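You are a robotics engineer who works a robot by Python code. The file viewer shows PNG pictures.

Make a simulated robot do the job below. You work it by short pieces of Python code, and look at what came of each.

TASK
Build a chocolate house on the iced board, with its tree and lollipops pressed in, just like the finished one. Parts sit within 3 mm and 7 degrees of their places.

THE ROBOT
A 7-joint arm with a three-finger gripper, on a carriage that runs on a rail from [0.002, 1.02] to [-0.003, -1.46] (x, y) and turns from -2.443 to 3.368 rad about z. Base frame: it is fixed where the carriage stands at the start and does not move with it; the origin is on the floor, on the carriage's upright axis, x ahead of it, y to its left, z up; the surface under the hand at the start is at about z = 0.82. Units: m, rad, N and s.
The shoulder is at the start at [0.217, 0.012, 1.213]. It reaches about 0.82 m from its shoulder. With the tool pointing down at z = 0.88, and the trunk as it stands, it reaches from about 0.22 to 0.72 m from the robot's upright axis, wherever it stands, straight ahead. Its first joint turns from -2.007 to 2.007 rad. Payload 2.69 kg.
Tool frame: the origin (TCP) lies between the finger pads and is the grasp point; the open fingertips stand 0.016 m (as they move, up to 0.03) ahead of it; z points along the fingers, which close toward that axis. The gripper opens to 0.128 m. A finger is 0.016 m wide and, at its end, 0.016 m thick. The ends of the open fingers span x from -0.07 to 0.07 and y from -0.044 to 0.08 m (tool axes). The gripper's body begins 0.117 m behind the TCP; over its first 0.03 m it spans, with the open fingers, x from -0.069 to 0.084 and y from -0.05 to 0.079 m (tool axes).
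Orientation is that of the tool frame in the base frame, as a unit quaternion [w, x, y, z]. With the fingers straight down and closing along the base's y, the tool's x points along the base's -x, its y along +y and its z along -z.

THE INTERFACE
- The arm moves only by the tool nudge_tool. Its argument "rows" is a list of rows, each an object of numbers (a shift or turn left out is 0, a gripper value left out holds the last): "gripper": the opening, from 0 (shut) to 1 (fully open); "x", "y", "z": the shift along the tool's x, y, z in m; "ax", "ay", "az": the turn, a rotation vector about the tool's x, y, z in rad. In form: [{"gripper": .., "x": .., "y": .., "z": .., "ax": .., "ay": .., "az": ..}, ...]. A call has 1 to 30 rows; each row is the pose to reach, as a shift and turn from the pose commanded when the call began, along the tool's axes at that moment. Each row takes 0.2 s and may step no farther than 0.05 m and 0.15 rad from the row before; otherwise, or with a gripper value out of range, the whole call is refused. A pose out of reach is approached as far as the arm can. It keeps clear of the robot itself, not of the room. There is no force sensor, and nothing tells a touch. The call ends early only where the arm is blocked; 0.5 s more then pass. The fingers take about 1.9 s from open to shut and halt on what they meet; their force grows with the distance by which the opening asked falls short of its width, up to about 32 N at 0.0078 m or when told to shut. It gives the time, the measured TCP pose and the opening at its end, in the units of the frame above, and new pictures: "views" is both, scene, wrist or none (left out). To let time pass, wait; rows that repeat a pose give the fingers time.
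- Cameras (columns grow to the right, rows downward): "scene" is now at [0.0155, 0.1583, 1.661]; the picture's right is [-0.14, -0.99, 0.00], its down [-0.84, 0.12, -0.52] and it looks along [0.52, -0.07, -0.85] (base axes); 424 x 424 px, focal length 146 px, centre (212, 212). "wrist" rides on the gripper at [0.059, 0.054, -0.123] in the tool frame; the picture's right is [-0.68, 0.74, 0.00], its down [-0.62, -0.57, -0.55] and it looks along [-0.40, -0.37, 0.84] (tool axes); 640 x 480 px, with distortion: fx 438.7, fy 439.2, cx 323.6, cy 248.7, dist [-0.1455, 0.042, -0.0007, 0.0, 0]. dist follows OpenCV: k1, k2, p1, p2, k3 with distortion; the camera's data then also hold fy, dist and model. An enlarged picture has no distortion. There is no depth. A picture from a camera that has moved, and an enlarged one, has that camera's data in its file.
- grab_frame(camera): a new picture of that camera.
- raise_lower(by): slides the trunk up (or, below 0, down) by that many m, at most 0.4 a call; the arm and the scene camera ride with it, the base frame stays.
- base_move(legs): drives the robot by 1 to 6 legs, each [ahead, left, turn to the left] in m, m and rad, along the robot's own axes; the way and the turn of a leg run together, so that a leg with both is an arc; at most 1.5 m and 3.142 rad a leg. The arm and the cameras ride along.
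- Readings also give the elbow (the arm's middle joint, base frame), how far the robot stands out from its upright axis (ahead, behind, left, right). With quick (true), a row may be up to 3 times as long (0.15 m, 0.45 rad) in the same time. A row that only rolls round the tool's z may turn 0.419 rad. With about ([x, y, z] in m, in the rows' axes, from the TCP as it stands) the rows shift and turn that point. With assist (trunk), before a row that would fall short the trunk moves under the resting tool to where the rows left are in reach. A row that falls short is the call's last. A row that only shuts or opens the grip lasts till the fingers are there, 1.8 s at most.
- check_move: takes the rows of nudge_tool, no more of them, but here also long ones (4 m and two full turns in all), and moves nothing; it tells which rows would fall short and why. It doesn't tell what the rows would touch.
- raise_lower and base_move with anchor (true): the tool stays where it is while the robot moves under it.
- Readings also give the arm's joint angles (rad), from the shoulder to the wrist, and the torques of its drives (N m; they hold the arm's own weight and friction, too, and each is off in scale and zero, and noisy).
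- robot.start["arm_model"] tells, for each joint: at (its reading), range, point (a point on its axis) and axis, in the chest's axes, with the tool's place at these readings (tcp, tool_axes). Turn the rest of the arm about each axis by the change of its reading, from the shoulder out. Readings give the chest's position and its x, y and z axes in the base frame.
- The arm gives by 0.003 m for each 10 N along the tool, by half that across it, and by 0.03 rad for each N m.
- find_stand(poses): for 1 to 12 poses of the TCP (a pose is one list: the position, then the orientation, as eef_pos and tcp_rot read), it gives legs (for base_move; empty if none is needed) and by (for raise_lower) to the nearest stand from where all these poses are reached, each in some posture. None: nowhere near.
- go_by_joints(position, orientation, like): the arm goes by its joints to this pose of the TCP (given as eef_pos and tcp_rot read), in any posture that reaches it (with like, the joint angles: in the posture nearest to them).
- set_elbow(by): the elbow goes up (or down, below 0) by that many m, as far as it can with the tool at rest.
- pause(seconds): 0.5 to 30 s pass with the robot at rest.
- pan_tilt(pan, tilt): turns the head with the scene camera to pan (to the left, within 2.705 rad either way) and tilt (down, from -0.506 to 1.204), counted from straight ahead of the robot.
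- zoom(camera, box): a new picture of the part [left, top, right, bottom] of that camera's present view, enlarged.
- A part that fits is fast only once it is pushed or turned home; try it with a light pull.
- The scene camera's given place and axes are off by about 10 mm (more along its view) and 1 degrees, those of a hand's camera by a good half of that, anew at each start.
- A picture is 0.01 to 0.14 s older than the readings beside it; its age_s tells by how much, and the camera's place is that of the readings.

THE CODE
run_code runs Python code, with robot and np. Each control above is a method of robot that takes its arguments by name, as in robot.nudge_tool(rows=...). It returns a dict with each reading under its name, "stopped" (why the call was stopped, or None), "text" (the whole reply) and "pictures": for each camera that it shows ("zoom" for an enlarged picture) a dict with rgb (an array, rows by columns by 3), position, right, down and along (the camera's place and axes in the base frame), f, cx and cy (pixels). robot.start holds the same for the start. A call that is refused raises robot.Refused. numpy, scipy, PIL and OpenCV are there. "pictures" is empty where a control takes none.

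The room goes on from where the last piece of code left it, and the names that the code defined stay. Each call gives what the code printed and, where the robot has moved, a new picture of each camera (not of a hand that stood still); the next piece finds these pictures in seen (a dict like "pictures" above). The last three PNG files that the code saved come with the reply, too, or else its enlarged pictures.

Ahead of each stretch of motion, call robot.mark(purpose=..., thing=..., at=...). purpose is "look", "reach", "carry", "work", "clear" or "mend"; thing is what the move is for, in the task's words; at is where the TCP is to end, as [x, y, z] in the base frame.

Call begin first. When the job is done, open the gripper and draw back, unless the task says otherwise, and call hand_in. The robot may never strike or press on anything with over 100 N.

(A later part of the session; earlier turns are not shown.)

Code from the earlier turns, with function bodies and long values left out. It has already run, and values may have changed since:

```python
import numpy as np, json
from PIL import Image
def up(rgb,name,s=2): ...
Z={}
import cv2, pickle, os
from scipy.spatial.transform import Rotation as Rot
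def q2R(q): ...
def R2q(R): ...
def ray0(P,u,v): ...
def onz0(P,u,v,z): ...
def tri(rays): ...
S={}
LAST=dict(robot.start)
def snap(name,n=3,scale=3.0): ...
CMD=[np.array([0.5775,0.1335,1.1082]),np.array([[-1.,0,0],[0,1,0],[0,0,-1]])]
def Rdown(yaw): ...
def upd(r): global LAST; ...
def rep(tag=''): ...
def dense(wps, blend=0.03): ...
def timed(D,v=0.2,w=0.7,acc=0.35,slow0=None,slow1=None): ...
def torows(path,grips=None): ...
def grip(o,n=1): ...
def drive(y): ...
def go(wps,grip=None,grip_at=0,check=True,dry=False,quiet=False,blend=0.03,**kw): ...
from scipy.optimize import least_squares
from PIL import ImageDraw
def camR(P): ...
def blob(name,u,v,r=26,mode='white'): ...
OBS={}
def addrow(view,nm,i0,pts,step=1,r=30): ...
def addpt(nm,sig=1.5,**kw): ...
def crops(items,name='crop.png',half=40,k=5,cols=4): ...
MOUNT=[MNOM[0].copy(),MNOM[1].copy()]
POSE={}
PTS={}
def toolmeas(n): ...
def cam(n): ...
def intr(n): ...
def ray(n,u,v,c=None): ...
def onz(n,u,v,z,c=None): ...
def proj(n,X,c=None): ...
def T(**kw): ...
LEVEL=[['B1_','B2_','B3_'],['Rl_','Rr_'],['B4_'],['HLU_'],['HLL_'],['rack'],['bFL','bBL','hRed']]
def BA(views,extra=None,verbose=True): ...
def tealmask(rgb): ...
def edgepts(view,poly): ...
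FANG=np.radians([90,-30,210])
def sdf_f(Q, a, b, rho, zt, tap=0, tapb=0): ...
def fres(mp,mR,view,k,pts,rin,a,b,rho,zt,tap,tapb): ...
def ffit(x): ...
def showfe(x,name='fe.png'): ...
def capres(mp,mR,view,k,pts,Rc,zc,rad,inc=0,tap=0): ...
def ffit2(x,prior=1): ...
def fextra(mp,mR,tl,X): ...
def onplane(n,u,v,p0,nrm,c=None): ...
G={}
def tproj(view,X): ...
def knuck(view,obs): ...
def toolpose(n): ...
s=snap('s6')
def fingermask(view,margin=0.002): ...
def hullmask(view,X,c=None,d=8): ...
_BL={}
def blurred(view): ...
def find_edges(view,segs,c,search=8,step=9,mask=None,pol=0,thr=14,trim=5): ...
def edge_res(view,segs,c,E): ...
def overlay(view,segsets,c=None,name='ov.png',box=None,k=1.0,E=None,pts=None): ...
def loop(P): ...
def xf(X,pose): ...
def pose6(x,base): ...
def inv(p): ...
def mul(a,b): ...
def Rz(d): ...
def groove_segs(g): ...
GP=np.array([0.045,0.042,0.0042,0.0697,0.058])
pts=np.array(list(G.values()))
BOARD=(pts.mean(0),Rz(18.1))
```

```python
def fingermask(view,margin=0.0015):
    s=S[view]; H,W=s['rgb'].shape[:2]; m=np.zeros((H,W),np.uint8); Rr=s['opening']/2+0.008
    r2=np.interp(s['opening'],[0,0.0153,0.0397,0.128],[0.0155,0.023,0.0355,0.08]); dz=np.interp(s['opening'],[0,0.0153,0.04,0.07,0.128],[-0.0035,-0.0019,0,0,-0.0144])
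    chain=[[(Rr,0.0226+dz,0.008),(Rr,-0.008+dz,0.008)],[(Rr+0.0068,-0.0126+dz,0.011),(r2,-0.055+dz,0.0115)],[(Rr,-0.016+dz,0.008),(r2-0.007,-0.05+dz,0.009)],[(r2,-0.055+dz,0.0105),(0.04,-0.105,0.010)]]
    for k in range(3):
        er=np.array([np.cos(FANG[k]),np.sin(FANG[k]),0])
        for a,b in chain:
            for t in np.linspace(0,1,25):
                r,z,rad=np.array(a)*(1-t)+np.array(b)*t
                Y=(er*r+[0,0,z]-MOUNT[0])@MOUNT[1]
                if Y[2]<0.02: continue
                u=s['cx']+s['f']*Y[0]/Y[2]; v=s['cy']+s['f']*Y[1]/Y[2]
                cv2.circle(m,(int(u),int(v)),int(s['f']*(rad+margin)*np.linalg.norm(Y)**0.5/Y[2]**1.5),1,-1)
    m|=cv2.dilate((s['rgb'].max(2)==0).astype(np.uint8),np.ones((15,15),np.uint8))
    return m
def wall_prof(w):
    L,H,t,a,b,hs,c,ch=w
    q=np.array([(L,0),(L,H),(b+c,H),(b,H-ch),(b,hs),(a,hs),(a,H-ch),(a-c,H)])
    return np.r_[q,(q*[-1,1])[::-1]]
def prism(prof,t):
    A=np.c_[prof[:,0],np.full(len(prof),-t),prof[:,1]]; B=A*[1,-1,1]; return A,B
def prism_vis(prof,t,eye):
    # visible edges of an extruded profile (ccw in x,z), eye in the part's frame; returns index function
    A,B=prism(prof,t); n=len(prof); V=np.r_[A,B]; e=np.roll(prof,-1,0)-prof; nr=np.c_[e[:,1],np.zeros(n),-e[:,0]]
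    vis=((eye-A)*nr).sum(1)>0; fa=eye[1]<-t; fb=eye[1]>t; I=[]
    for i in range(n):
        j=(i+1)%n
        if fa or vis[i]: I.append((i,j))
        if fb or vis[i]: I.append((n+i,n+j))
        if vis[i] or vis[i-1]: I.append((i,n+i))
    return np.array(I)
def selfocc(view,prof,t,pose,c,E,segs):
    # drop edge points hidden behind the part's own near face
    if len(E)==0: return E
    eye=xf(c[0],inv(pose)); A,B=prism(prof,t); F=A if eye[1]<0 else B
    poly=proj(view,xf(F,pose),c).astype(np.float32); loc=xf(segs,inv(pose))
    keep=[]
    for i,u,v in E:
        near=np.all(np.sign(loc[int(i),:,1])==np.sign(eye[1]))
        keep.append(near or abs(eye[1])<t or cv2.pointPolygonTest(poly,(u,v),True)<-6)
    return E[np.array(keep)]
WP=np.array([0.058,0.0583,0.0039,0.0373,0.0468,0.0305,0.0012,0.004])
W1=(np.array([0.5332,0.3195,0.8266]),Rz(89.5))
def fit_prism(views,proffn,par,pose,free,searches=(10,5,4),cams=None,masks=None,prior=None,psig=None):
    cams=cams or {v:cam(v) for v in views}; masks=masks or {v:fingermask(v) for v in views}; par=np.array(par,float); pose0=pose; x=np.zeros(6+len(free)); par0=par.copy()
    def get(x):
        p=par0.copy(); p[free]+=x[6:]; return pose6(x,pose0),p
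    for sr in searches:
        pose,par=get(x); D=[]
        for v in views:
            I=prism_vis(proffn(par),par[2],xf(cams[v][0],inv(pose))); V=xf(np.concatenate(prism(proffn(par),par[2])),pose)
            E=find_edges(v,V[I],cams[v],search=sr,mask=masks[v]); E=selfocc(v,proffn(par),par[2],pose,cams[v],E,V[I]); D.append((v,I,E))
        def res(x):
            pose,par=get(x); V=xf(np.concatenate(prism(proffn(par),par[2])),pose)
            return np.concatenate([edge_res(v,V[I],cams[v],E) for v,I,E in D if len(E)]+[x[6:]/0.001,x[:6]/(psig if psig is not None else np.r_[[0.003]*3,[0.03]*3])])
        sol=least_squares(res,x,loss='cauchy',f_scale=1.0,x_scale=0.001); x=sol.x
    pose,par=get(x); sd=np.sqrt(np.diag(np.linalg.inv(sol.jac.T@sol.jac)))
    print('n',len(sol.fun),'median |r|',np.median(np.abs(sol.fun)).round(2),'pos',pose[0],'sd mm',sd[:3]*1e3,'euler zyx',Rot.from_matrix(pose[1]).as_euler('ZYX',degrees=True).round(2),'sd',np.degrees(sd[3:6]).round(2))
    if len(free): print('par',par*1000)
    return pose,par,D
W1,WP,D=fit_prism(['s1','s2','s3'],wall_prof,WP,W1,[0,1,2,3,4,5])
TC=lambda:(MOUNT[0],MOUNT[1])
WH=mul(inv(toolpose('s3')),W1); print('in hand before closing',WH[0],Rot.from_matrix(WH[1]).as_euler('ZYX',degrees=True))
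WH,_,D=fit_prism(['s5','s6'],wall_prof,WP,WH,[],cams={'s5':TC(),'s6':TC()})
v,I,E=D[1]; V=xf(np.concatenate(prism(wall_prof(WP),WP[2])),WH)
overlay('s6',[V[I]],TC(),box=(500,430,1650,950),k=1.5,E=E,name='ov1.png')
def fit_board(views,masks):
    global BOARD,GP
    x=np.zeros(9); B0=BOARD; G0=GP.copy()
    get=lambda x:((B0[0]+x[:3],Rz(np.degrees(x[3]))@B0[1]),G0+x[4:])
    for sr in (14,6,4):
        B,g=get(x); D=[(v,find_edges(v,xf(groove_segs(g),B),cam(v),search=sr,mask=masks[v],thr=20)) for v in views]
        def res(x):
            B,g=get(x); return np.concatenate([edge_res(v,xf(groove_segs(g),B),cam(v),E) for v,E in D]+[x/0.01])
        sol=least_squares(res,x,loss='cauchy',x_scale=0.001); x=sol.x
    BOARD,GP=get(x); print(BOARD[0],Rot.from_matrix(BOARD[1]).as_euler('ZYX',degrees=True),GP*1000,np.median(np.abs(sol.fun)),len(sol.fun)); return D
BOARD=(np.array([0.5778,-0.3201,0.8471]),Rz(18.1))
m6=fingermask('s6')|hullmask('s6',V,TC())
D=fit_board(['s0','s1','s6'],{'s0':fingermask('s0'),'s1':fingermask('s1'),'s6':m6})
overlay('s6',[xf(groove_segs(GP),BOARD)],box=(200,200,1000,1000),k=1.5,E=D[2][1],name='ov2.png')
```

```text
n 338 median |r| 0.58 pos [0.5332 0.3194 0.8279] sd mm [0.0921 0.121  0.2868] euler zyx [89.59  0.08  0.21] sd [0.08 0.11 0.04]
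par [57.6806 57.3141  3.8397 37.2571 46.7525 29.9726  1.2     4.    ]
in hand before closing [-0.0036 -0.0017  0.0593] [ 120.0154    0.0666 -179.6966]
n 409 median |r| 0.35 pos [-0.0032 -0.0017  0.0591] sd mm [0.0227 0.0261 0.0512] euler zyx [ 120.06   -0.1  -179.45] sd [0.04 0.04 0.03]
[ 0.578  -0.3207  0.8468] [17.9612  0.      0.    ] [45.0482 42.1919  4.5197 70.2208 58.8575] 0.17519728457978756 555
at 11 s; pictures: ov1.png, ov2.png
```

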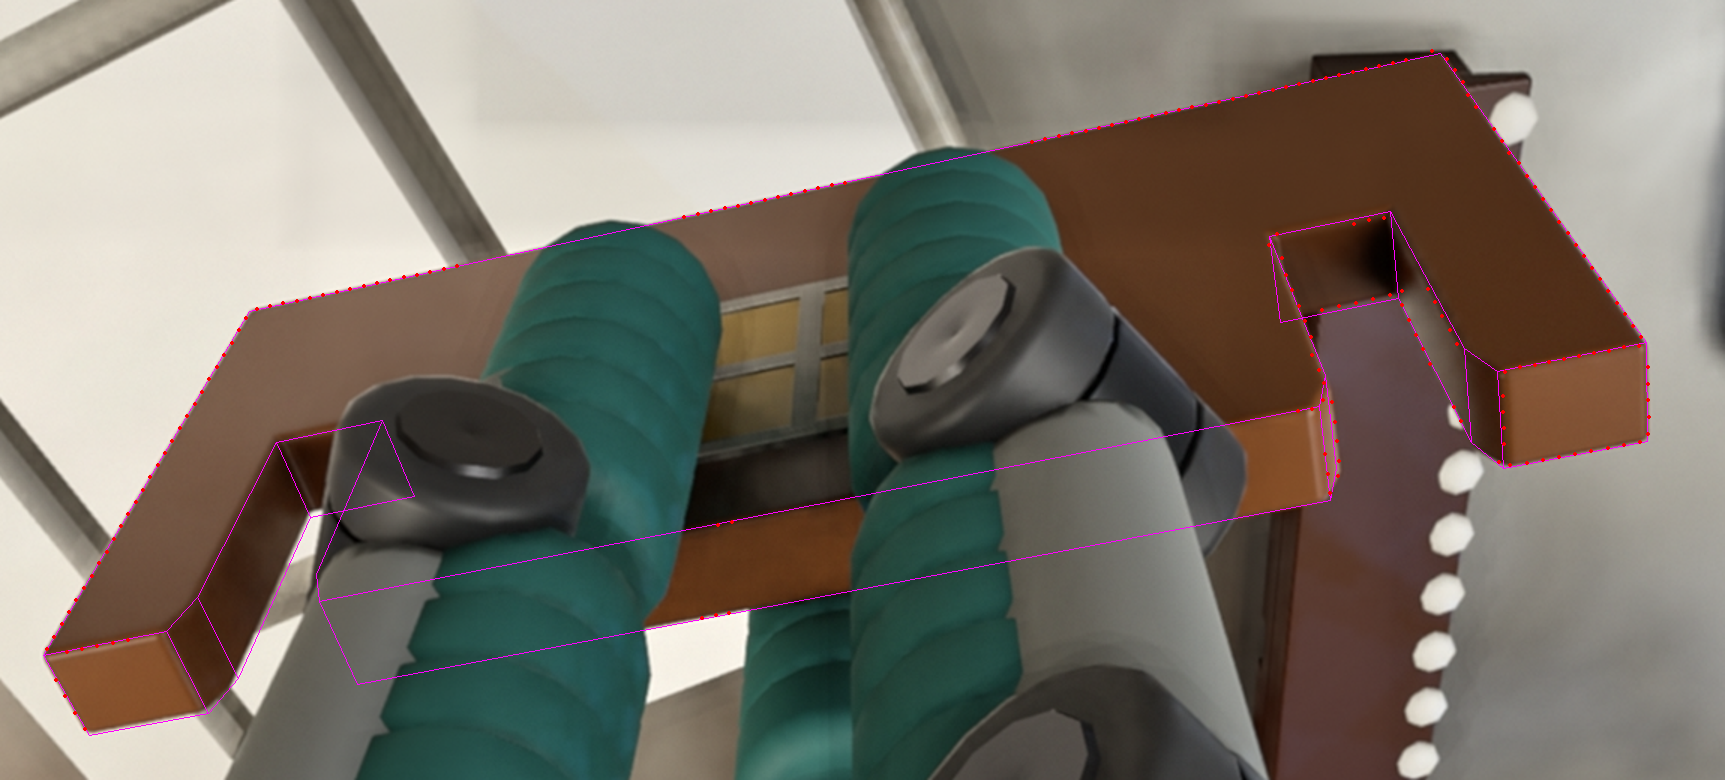

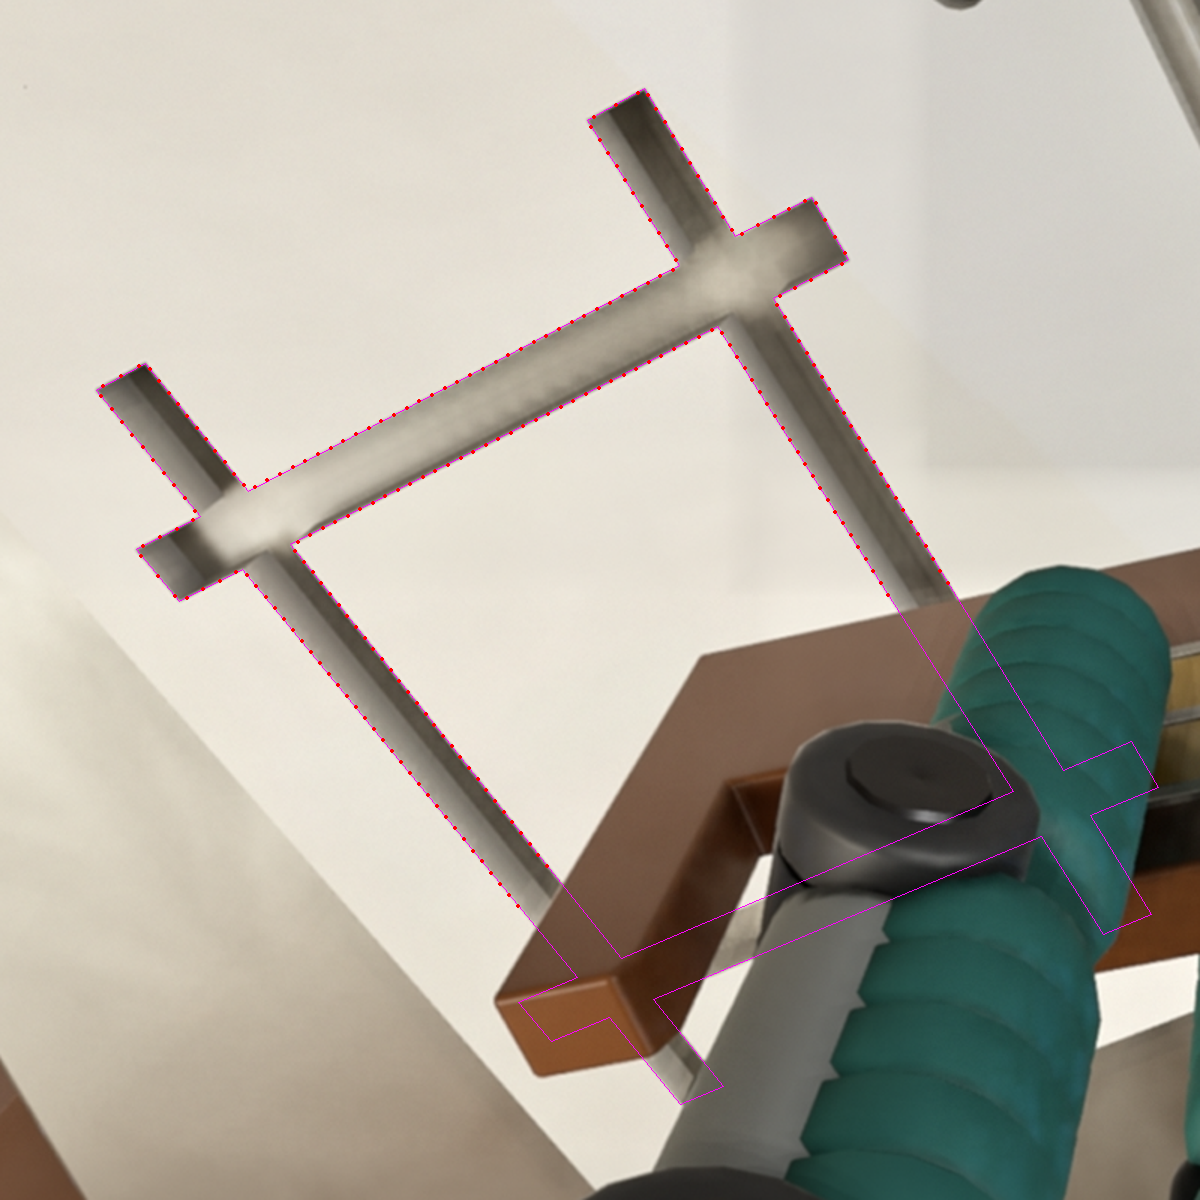

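```python
print('groove floor',xf(onplane('s6',336.7,573,xf([0,-GP[4],0],BOARD),BOARD[1][:,1]),inv(BOARD)))
CMD[0]=np.array([0.5286,-0.2175,1.002]); CMD[1]=Rz(-0.18)@CMD[1]
def tool_for(part,hand): return mul(part,inv(hand))
TW=mul(BOARD,(np.array([-GP[0],0,0]),Rz(90)))
tp=tool_for(TW,WH); print(tp[0],Rot.from_matrix(tp[1]@Rdown(0).T).as_euler('ZYX',degrees=True))
go([(tp[0]+[0,0,0.06],tp[1]),(tp[0]+[0,0,0.012],tp[1])],v=0.18,slow1=(0.02,0.06),blend=0.04)
s=snap('s7'); Image.fromarray(s['rgb']).save('s7.png')
def localize(view,sets,mask,searches=(22,10,5),c0=None,verbose=True,rsig=0.003):
    # camera pose from known world edges, with the readings as a weak prior
    POSE.pop(view,None); cp=cam(view); c0=c0 or cp; x=np.zeros(6); t0=mul(c0,inv(TC())); tr=mul(cp,inv(TC()))
    get=lambda x:mul(pose6(x,t0),TC())
    for sr in searches:
        D=[(sg,find_edges(view,sg,get(x),search=sr,mask=mask,pol=pol,thr=16)) for sg,pol in sets]
        def res(x):
            t=pose6(x,t0)
            return np.concatenate([edge_res(view,sg,get(x),E) for sg,E in D if len(E)]+[2*(t[0]-tr[0])/0.001,2*Rot.from_matrix(t[1]@tr[1].T).as_rotvec()/rsig])
        sol=least_squares(res,x,loss='cauchy',f_scale=1.5 if sr>8 else 0.8,x_scale=0.001); x=sol.x
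    POSE[view]=get(x); t=toolpose(view); c=S[view]['cmd']; sd=np.sqrt(np.diag(np.linalg.inv(sol.jac.T@sol.jac)))
    if verbose: print('loc n',len(sol.fun)-6,'med',np.median(np.abs(sol.fun[:-6])).round(2),'inl',(np.abs(sol.fun[:-6])<1.5).mean().round(2),'tool',t[0],'-cmd',np.round((t[0]-c[0])*1e3,2),'deg',np.round(np.degrees(Rot.from_matrix(t[1]@c[1].T).as_rotvec()),2),'vs readings',np.round((t[0]-tr[0])*1e3,1),'sd',np.round(sd[:3]*1e3,2))
    return np.concatenate([E for sg,E in D])
WH,_,D=fit_prism(['s7'],wall_prof,WP,WH,[],cams={'s7':TC()})
V=xf(np.concatenate(prism(wall_prof(WP),WP[2])),WH)
GS=xf(groove_segs(GP),BOARD)
E=localize('s7',[(GS,0)],fingermask('s7')|hullmask('s7',V,TC()))
def rel(view,hand,target):
    p=mul(inv(target),mul(toolpose(view),hand)); print('part vs target mm',np.round(p[0]*1e3,2),'deg xyz',np.round(np.degrees(Rot.from_matrix(p[1]).as_rotvec()),2)); return p
rel('s7',WH,TW)
overlay('s7',[GS],E=E,box=(300,100,1900,1300),name='ov.png')
```

```text
groove floor [-0.0426 -0.0589 -0.0111]
[ 0.5313 -0.3361  0.9059] [48.0198 -0.5216 -0.1894]
go t 14.0 eef [ 0.5312 -0.3358  0.9183] eef-cmd mm [-0.1  0.3  0.4] rot deg [-0.06  0.33 -0.12] open 0.0153 stopped None
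   q [0.318, -0.367, 0.775, 2.1, -0.065, 0.305, -0.88] tau [0.81, 0.27, -11.53, -2.19, 0.01, 0.02, -0.02] base [-0.001, -0.3031, 0.003] chest [-0.0004, -0.2997, 1.2334]
n 192 median |r| 0.28 pos [-0.0031 -0.0016  0.0591] sd mm [0.0336 0.0341 0.0744] euler zyx [ 120.04   -0.13 -179.4 ] sd [0.06 0.05 0.04]
loc n 158 med 0.17 inl 1.0 tool [ 0.5306 -0.3361  0.9185] -cmd [-0.64  0.02  0.62] deg [-0.06  0.24 -0.12] vs readings [-0.8 -0.1 -0.3] sd [0.11 0.09 0.1 ]
part vs target mm [ 0.23  0.9  12.58] deg xyz [ 0.3   0.01 -0.11]
at 14 s; pictures: scene, wrist, ov.png
```

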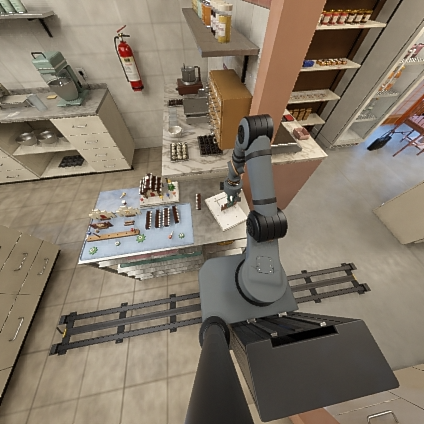

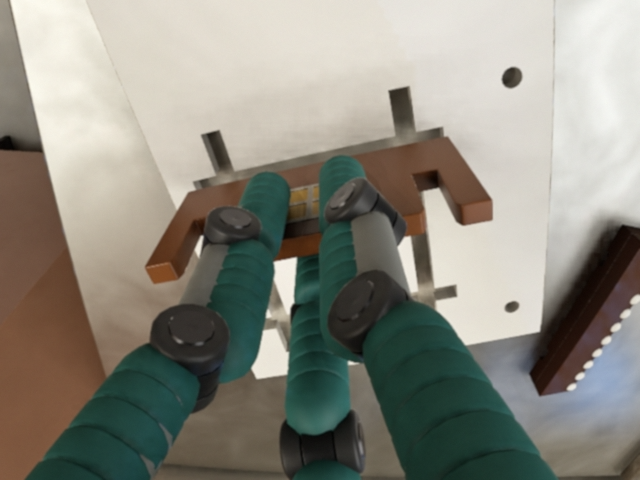

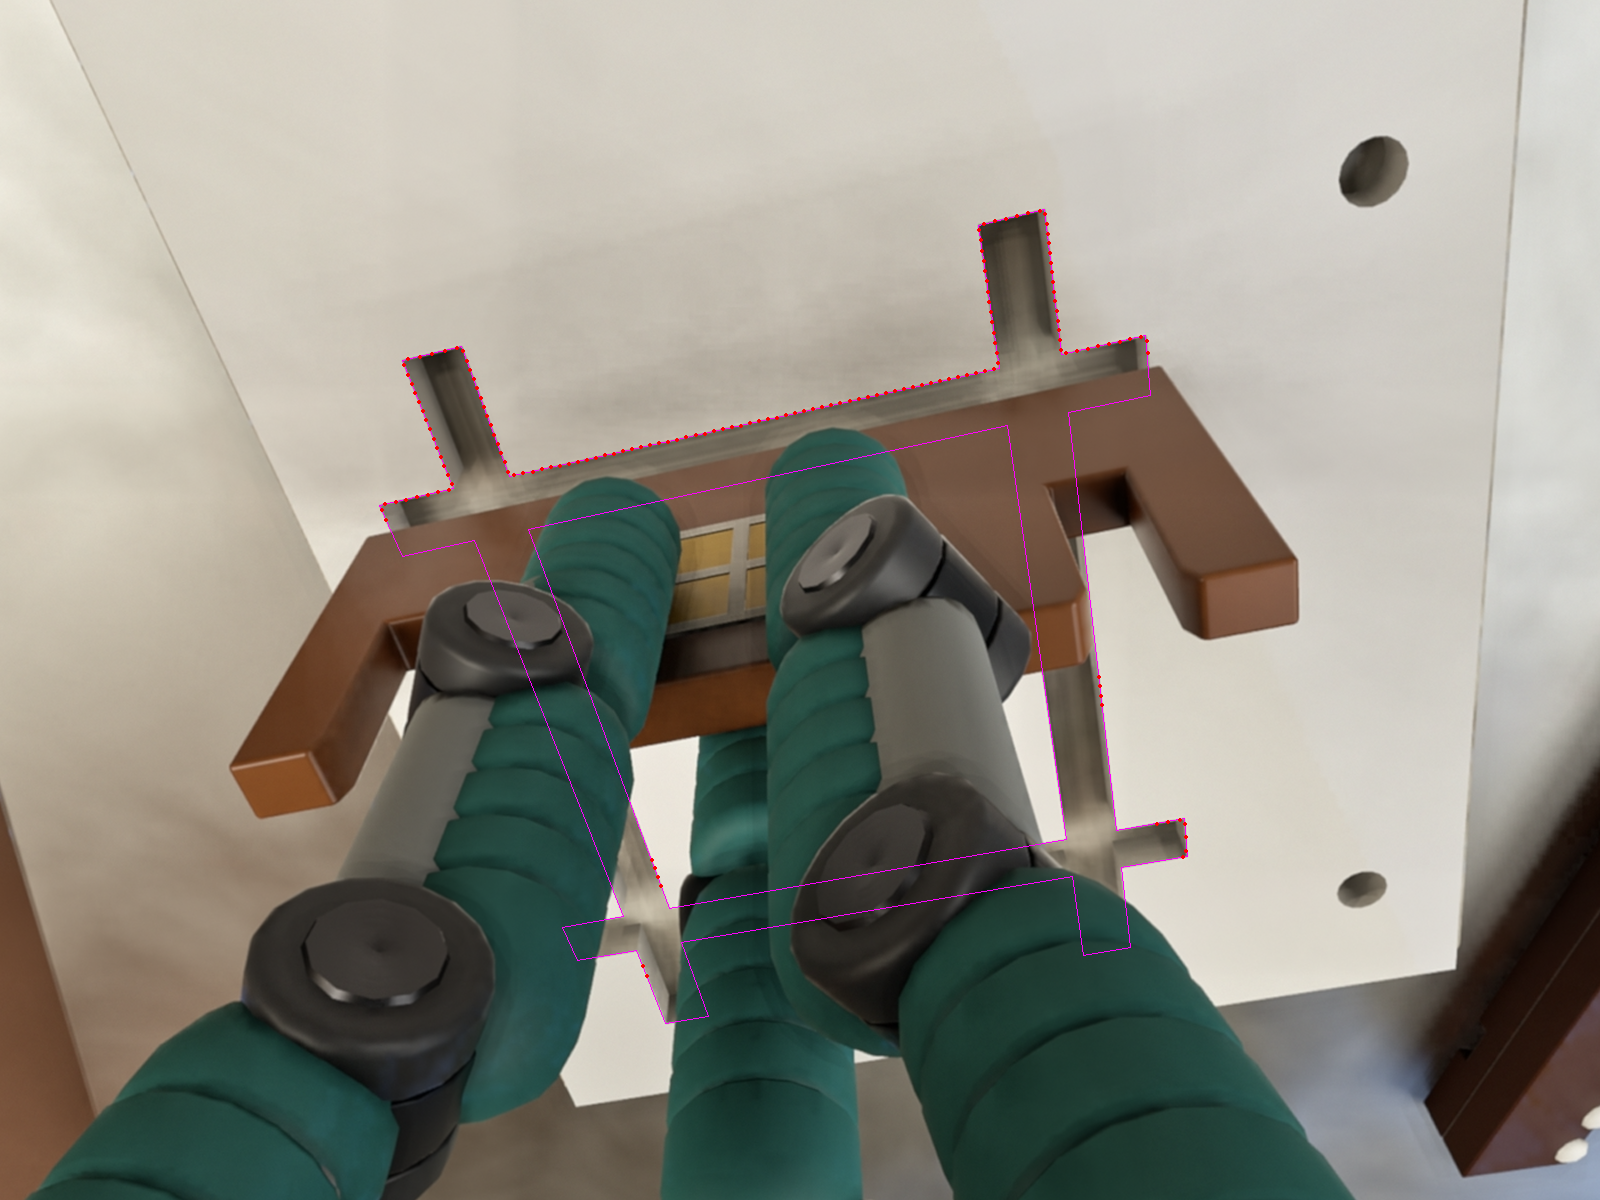

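```python
def aim(view,hand,target,d=(0,0,0)):
    # commanded pose that brings the held part to target (+d in world), from what the view shows
    want=mul((target[0]+np.array(d,float),target[1]),inv(hand)); t=toolpose(view); c=S[view]['cmd']
    return (c[0]+want[0]-t[0], want[1]@t[1].T@c[1])
go([aim('s7',WH,TW,(0,0,0.0012))],v=0.03)
s=snap('s8')
E=localize('s8',[(GS,0)],fingermask('s8')|hullmask('s8',V,TC(),d=5),searches=(10,5,3))
rel('s8',WH,TW)
overlay('s8',[GS],E=E,box=(600,300,1600,800),k=1.7,name='ov.png')
```

```text
go t 14.9 eef [ 0.532  -0.3358  0.9051] eef-cmd mm [ 0.1  0.3 -1.4] rot deg [-0.13  0.25 -0.48] open 0.0153 stopped None
   q [0.318, -0.367, 0.813, 2.096, -0.054, 0.255, -0.862] tau [0.74, -0.31, -12.34, -2.25, -0.1, -0.04, -0.01] base [-0.001, -0.3032, 0.003] chest [-0.0002, -0.2997, 1.2334]
loc n 93 med 0.37 inl 1.0 tool [ 0.5315 -0.3365  0.9057] -cmd [-0.4  -0.32 -0.72] deg [-0.17  0.18 -0.27] vs readings [-0.4  0.2  0.4] sd [0.1  0.09 0.09]
part vs target mm [-0.54 -0.15 -0.13] deg xyz [-0.02  0.13 -0.15]
at 15 s; pictures: scene, wrist, ov.png
```

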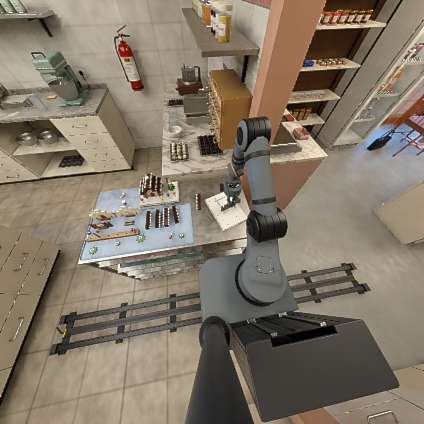

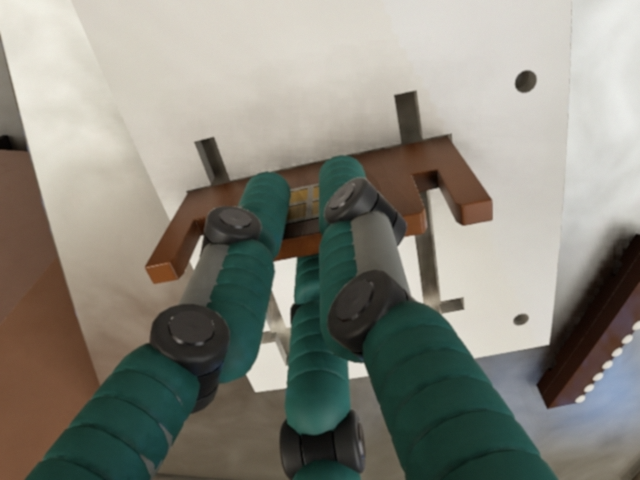

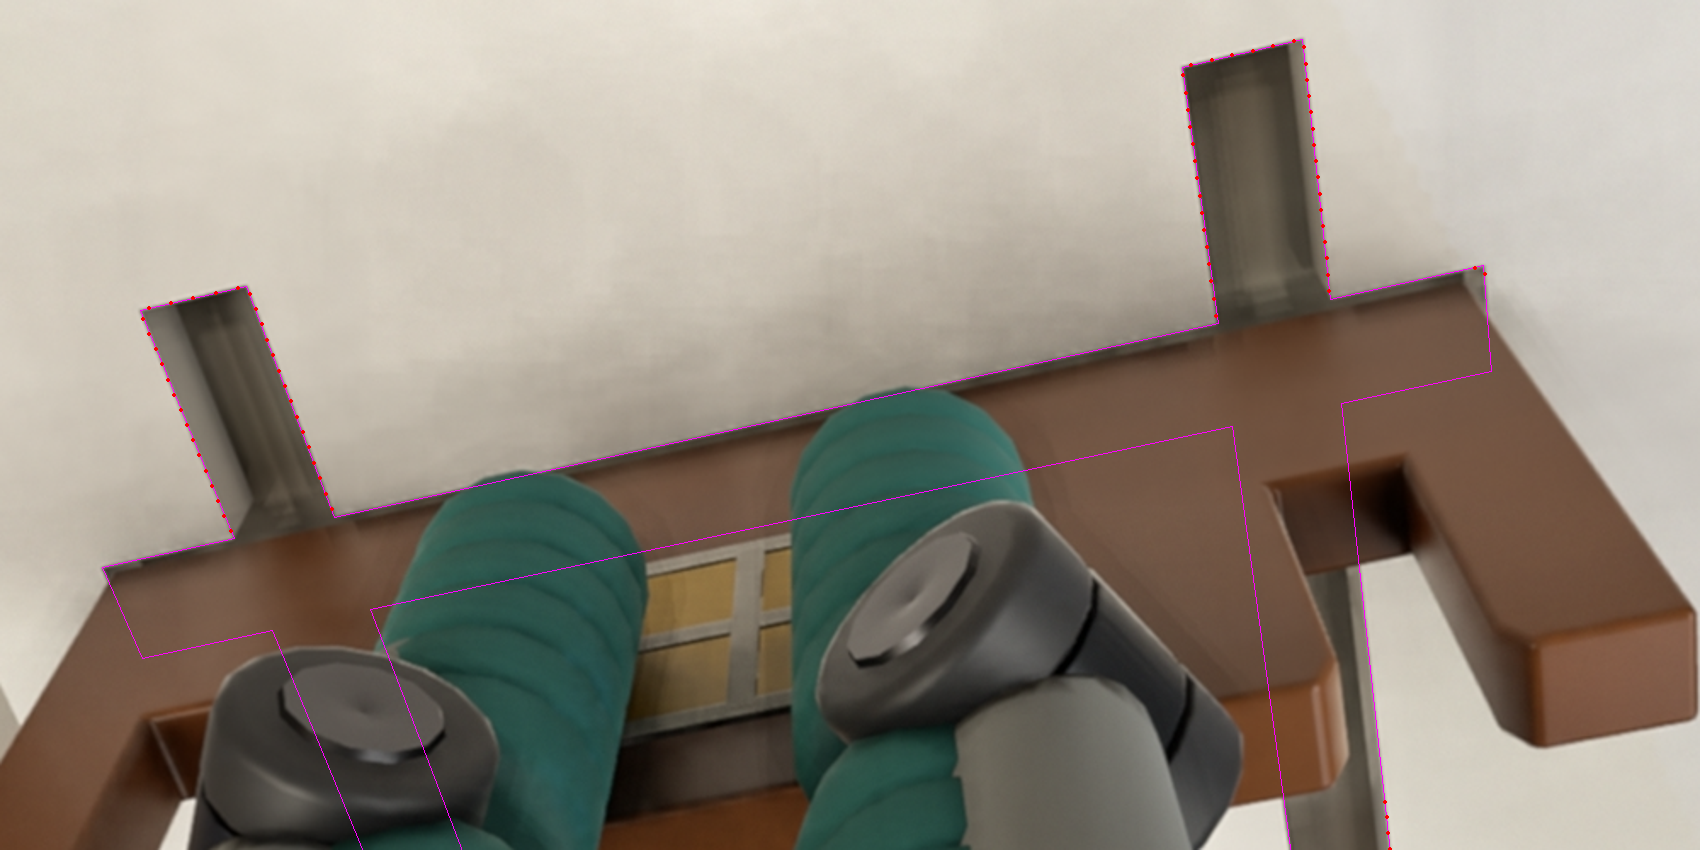

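```python
f1=xf(onplane('s8',600+205/1.7,300+370/1.7,xf([0,-GP[1]-GP[2],0],BOARD),BOARD[1][:,1]),inv(BOARD)); print(f1)
f2=xf(onplane('s8',600+1298/1.7,300+150/1.7,xf([0,GP[1]+GP[2],0],BOARD),BOARD[1][:,1]),inv(BOARD)); print(f2)
dep=float(np.clip(-(f1[2]+f2[2])/2,0.006,0.012)); print(dep)
a=aim('s8',WH,TW,(0,0,-dep-0.003)); a0=(CMD[0]+[0,0,-dep-0.003],CMD[1])
go([((a[0]+a0[0])/2,CMD[1])],v=0.025)
s=snap('s9')
E=localize('s9',[(GS,0)],fingermask('s9')|hullmask('s9',V,TC(),d=5),searches=(12,5,3))
WH2,_,D=fit_prism(['s9'],wall_prof,WP,WH,[],cams={'s9':TC()})
rel('s9',WH2,TW)
overlay('s9',[GS],E=E,box=(450,300,1700,1000),k=1.3,name='ov.png')
```

```text
[-0.0615 -0.0467 -0.0088]
[-0.0592  0.0467 -0.0084]
0.008557598721564086
go t 15.6 eef [ 0.5306 -0.3345  0.8994] eef-cmd mm [-1.2  1.5  4.4] rot deg [-0.19  0.09 -0.22] open 0.0153 stopped None
   q [0.318, -0.367, 0.841, 2.089, -0.045, 0.232, -0.86] tau [0.6, -0.23, -8.06, -0.99, 0.06, -0.16, -0.05] base [-0.001, -0.3032, 0.003] chest [-0.0012, -0.2998, 1.2331]
loc n 87 med 0.38 inl 1.0 tool [ 0.5313 -0.336   0.899 ] -cmd [-0.53 -0.02  3.99] deg [-0.21 -0.02 -0.28] vs readings [ 0.1 -1.4 -0.7] sd [0.1  0.09 0.1 ]
n 138 median |r| 0.41 pos [-0.003  -0.0017  0.0592] sd mm [0.0478 0.0409 0.0918] euler zyx [ 120.08   -0.28 -179.31] sd [0.06 0.08 0.05]
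part vs target mm [-0.18 -0.21 -6.93] deg xyz [-0.11  0.37 -0.2 ]
at 16 s; pictures: scene, wrist, ov.png
```

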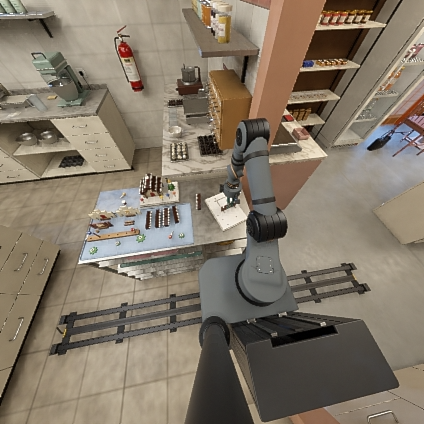

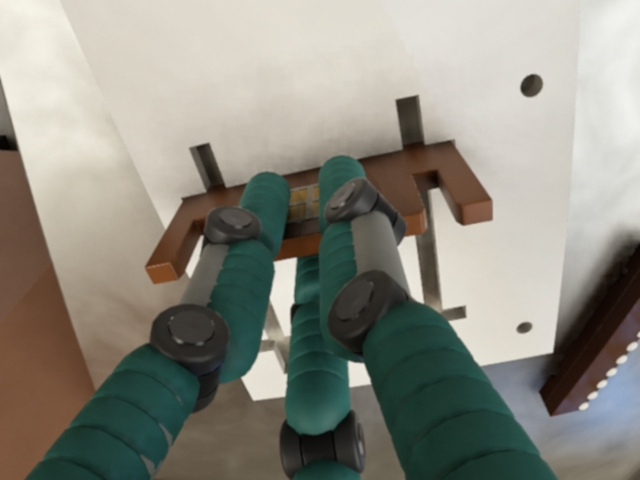

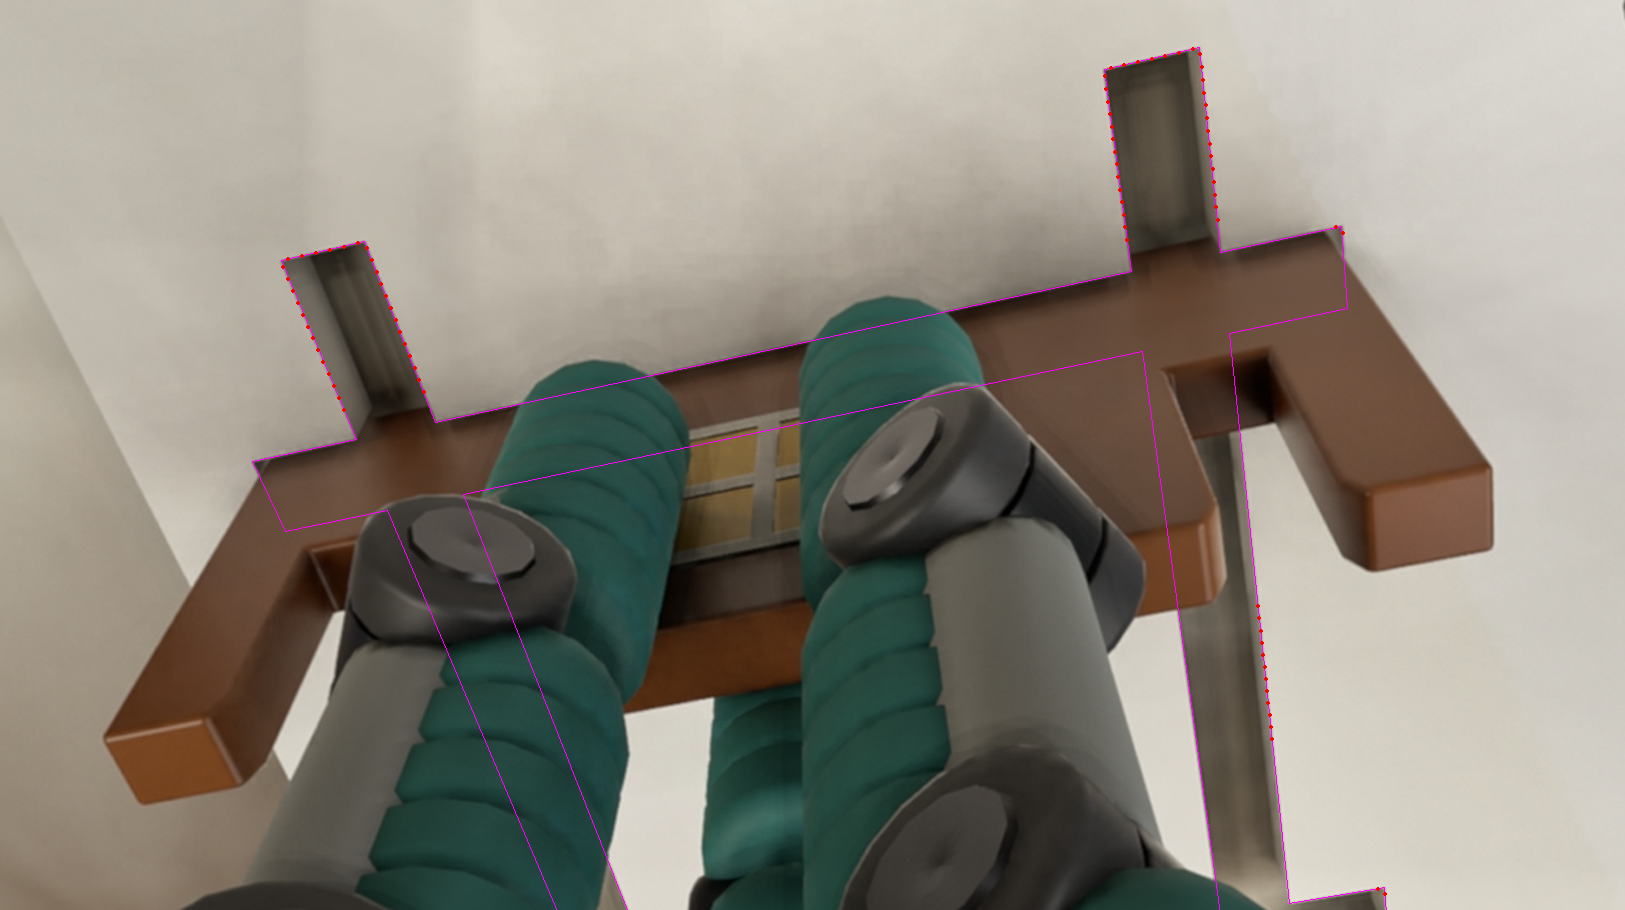

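```python
def drive(y):
    b0=BASEY[0]
    r=robot.base_move(legs=[[0,float(y-b0),0]])
    e0=np.array(LAST['eef_pos']); e1=np.array(r['eef_pos'])
    CMD[0]=CMD[0]+np.array([e1[0]-e0[0],e1[1]-e0[1],0]); BASEY[0]=b0+e1[1]-e0[1]
    upd(r); rep('drive')
    if r['stopped']: print(r['text']); raise RuntimeError('stopped')
    return r
BASEY=[-0.303]
robot.mark(purpose='clear',thing='side wall',at=[0.531,-0.336,0.95])
grip(0.04)
p=CMD[0].copy()
robot.mark(purpose='reach',thing='second side wall',at=[0.531,0.480,0.887])
go([(p+[0,0,0.07],CMD[1]),((0.531,BASEY[0]+0.10,0.985),Rdown(29.5))],v=0.2,slow0=(0.03,0.1),blend=0.025)
drive(0.38)
s=snap('s10'); Image.fromarray(s['rgb']).save('s10.png')
```

```text
grip t 16.4 eef [ 0.5317 -0.3362  0.8939] eef-cmd mm [-0.1 -0.2 -1.1] rot deg [-0.07  0.4  -0.33] open 0.0393 stopped None
   q [0.319, -0.367, 0.855, 2.077, -0.037, 0.236, -0.871] tau [0.75, -0.02, -11.89, -1.55, 0.09, -0.09, -0.01] base [-0.001, -0.3031, 0.003] chest [-0.0011, -0.302, 1.2324]
go t 18.7 eef [ 0.5328 -0.2031  0.9848] eef-cmd mm [ 1.8 -0.1 -0.2] rot deg [-0.12  0.44 -0.07] open 0.0393 stopped None
   q [0.037, -0.36, 0.595, 2.037, -0.155, 0.6, -0.344] tau [0.24, -0.29, -11.43, -3.27, 0.1, -0.04, -0.1] base [-0.001, -0.3032, 0.003] chest [-0.0007, -0.3022, 1.2325]
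drive t 23.0 eef [0.5314 0.4826 0.9856] eef-cmd mm [ 1.8 -0.1  0.6] rot deg [-0.12  0.44  0.41] open 0.0393 stopped None
   q [0.037, -0.361, 0.593, 2.037, -0.154, 0.6, -0.349] tau [0.25, 0.02, -10.98, -3.61, 0.1, -0.02, -0.07] base [-0.0014, 0.379, 0.002] chest [0.0006, 0.3804, 1.232]
at 23 s; pictures: scene, wrist
```

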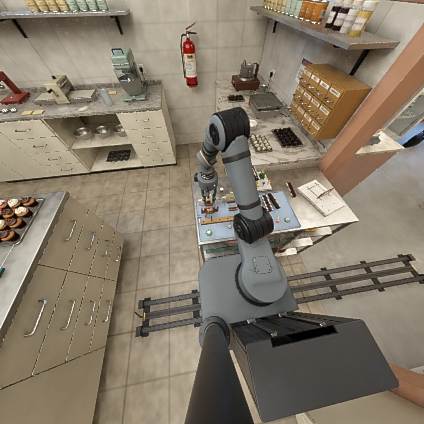

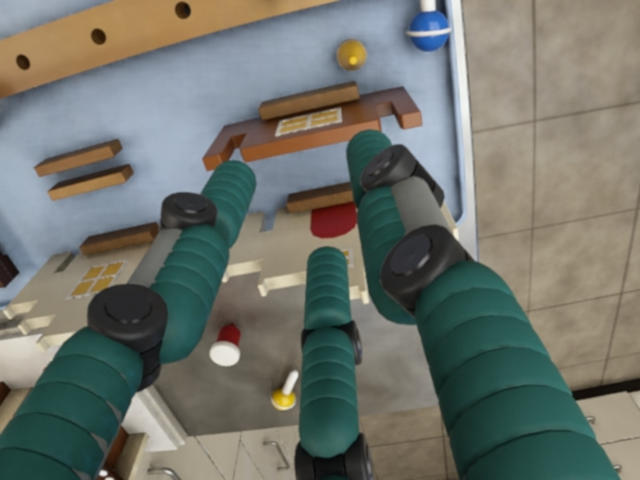

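View /workdir/runs/start0/s10.png

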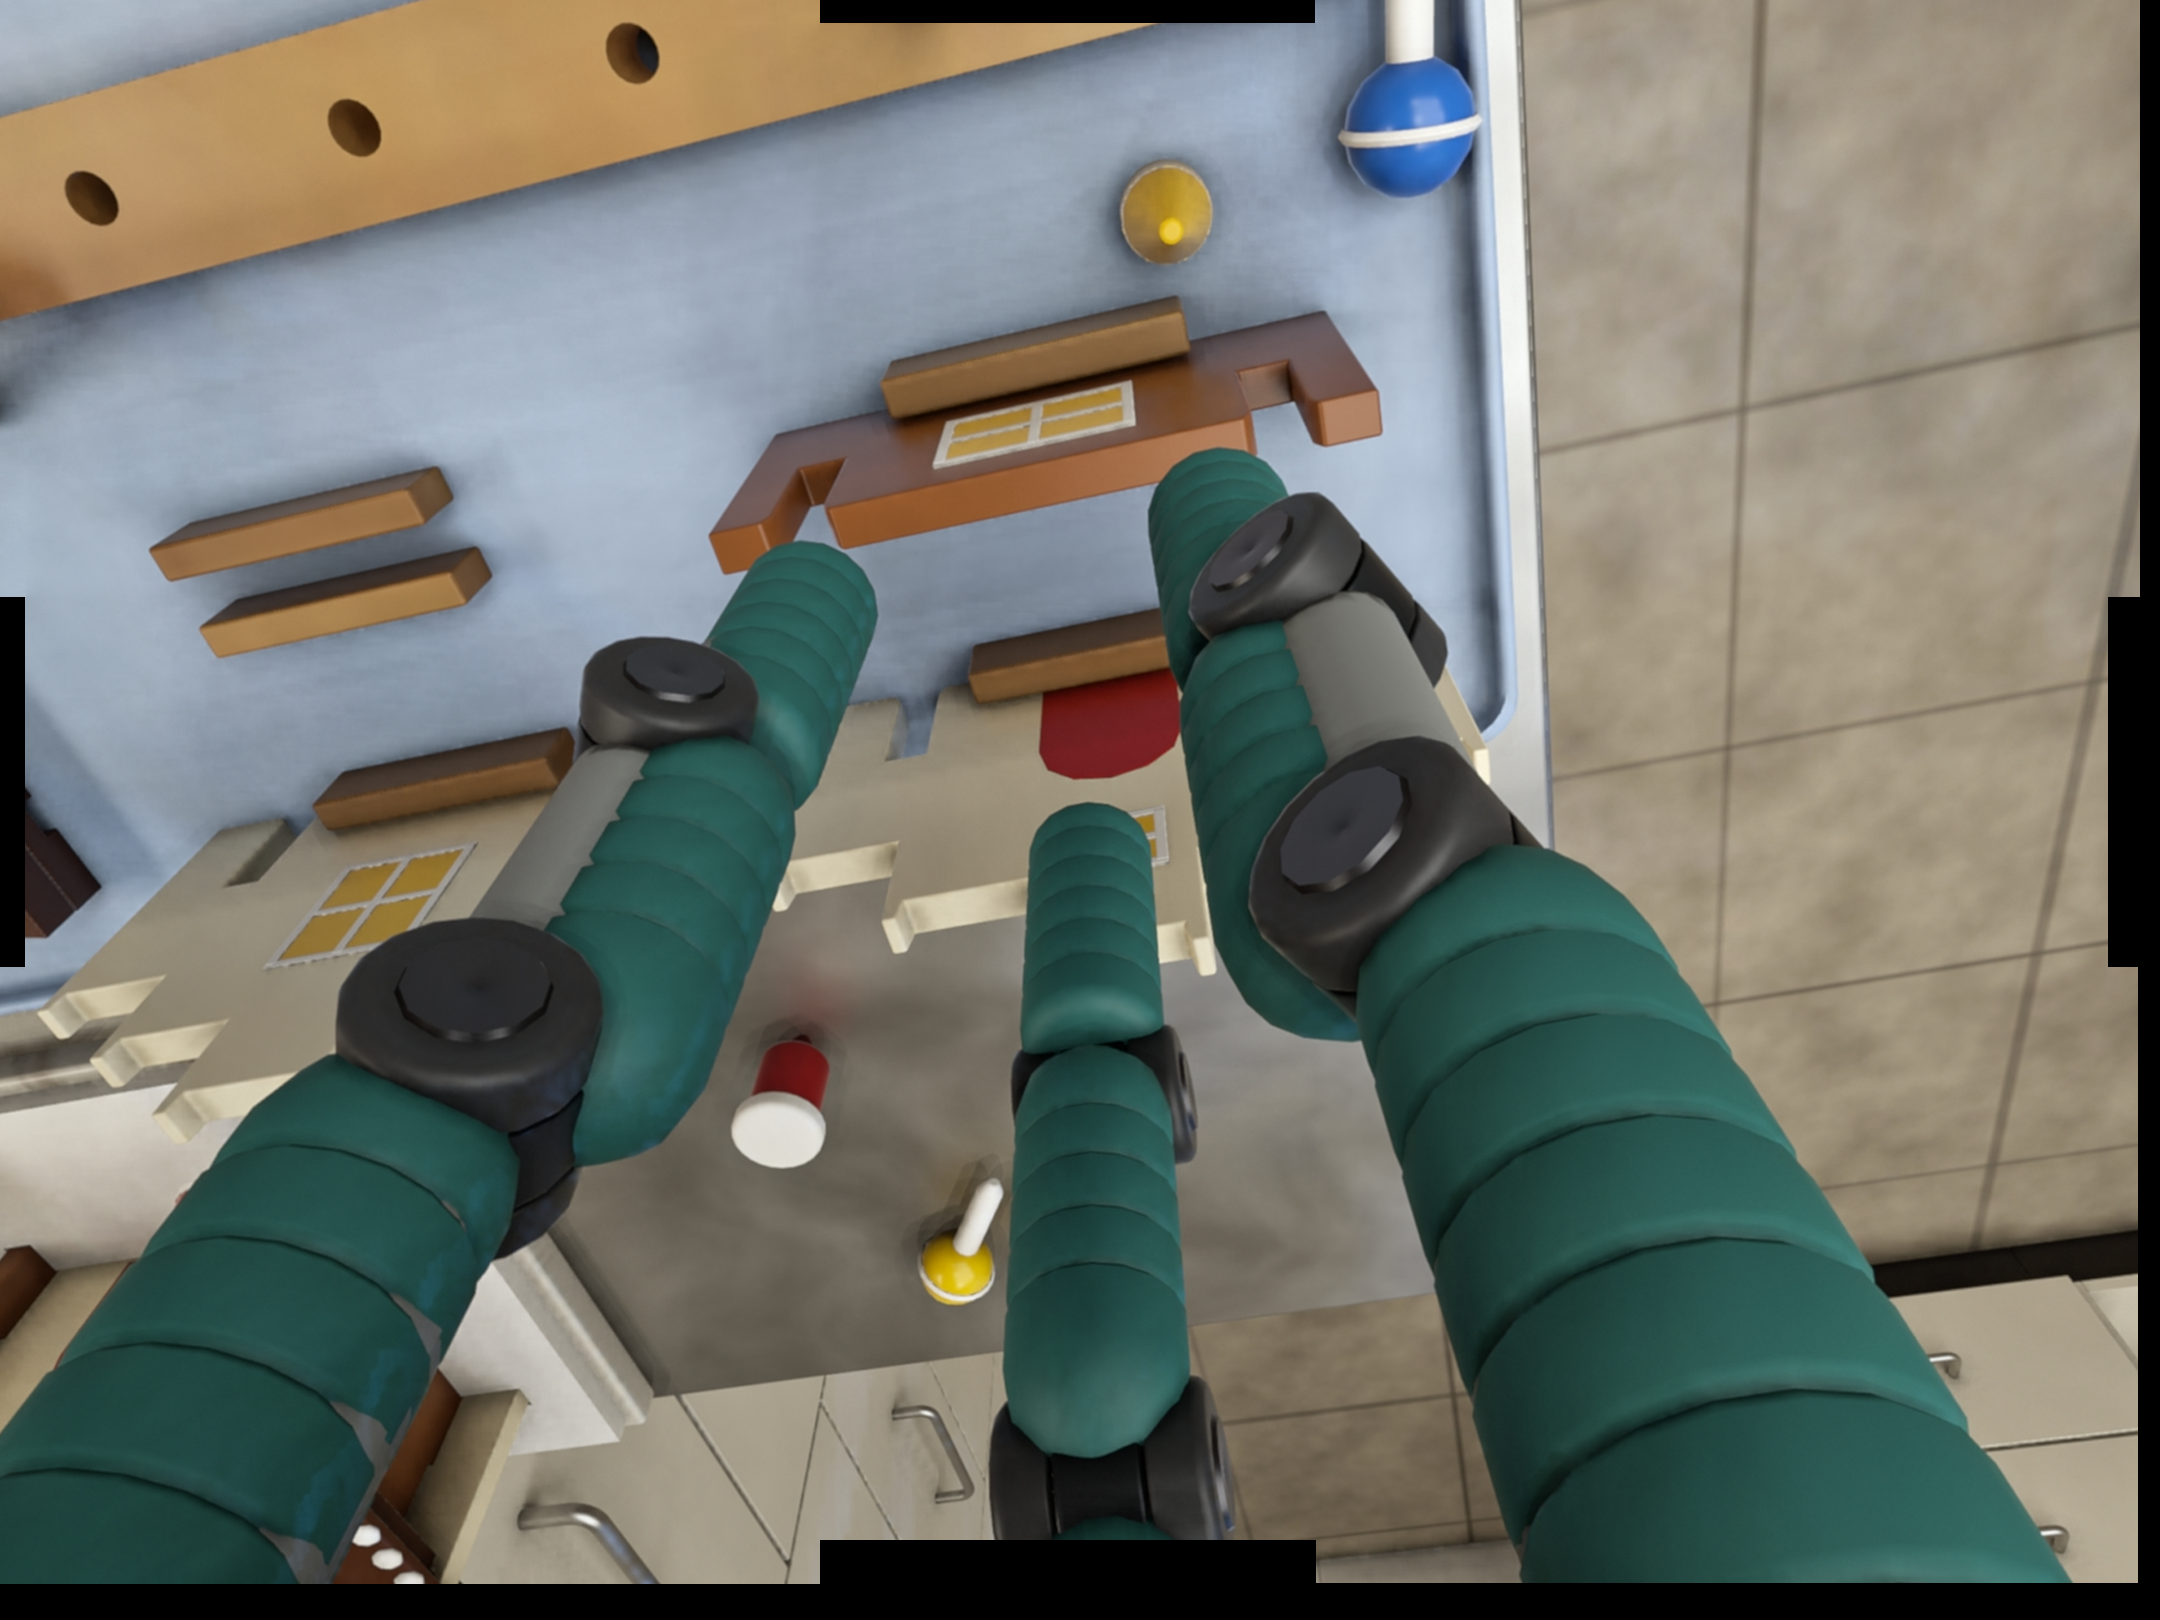

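```python
def gable_prof(g):
    L,h1,t,x1,x2,h2,h3,nw,nh,a,b,hs,c,ch=g
    q=np.array([(a-c,0),(a,ch),(a,hs),(b,hs),(b,ch),(b+c,0),(L,0),(L,h1+nh),(L-nw,h1+nh),(L-nw,h1),(x1,h1),(x1,h2+nh),(x1-nw,h2+nh),(x1-nw,h2),(x2,h2),(x2,h3+nh),(x2-nw,h3+nh),(x2-nw,h3)])
    return np.r_[q,(q*[-1,1])[::-1]]
GB=(np.array([0.5980,0.3196,0.8279]),Rz(89.8)); GF=(np.array([0.5995,0.4798,0.8279]),Rz(89.6))
GPAR=np.array([0.0695,0.063,0.0038,0.0425,0.0155,0.083,0.104,0.003,0.005,0.0403,0.0497,0.030,0.0012,0.004])
VW=xf(np.concatenate(prism(wall_prof(WP),WP[2])),WH)
masks={v:fingermask(v) for v in['s1','s2','s3','s4','s5','s10']}
masks['s5']|=hullmask('s5',VW,TC()); masks['s4']|=hullmask('s4',VW,TC()); POSE['s4']=POSE['s3']
GB,GPAR,D=fit_prism(['s1','s2','s3','s4','s5'],gable_prof,GPAR,GB,list(range(12)),masks=masks,searches=(12,6,4))
GF,_,D2=fit_prism(['s1','s2','s3','s5'],gable_prof,GPAR,GF,[],masks=masks,searches=(12,6,4))
W2=(np.array([0.5350,0.4803,0.8279]),Rz(89.5))
W2,_,D3=fit_prism(['s2','s3','s5'],wall_prof,WP,W2,[],masks=masks,searches=(12,6,4))
def vis_segs(view,proffn,par,pose,c=None):
    c=c or cam(view); I=prism_vis(proffn(par),par[2],xf(c[0],inv(pose))); return xf(np.concatenate(prism(proffn(par),par[2])),pose)[I]
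sets=[(vis_segs('s10',gable_prof,GPAR,GB),0),(vis_segs('s10',gable_prof,GPAR,GF),0),(vis_segs('s10',wall_prof,WP,W2),0)]
E=localize('s10',sets,masks['s10'],searches=(16,8,4))
overlay('s10',[s for s,_ in sets],E=E,box=(0,250,1550,1200),name='ov.png')
overlay('s1',[vis_segs('s1',gable_prof,GPAR,GB)],E=D[0][2],box=(850,140,1330,620),k=2.5,name='ov1.png')
W2b,_,_=fit_prism(['s10'],wall_prof,WP,W2,[],masks=masks,searches=(8,4),psig=np.r_[0.003,0.003,0.0001,0.01,0.01,0.03])
```

```text
n 620 median |r| 0.6 pos [0.5992 0.319  0.8259] sd mm [0.1468 0.0498 0.2698] euler zyx [89.65  0.06 -0.41] sd [0.05 0.09 0.05]
par [ 69.4453  64.7256   3.8887  42.2172  15.7599  84.9393 105.7923   2.9376   5.0767  40.4335  50.2219  31.5313   1.2      4.    ]
n 623 median |r| 0.71 pos [0.6    0.4798 0.8264] sd mm [0.057  0.0498 0.0753] euler zyx [89.51 -0.3  -0.27] sd [0.04 0.04 0.04]
n 416 median |r| 0.48 pos [0.5346 0.4796 0.8272] sd mm [0.0824 0.0972 0.1945] euler zyx [89.28  0.42  0.5 ] sd [0.09 0.04 0.05]
loc n 397 med 0.4 inl 0.87 tool [0.5322 0.4837 0.9851] -cmd [2.57 1.01 0.07] deg [-0.16  0.33  0.47] vs readings [ 0.2  0.3 -0.3] sd [0.1  0.09 0.11]
n 195 median |r| 0.32 pos [0.5347 0.4797 0.8273] sd mm [0.0597 0.0916 0.2245] euler zyx [89.47  0.06  0.33] sd [0.16 0.05 0.05]
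at 23 s; pictures: ov.png, ov1.png
```

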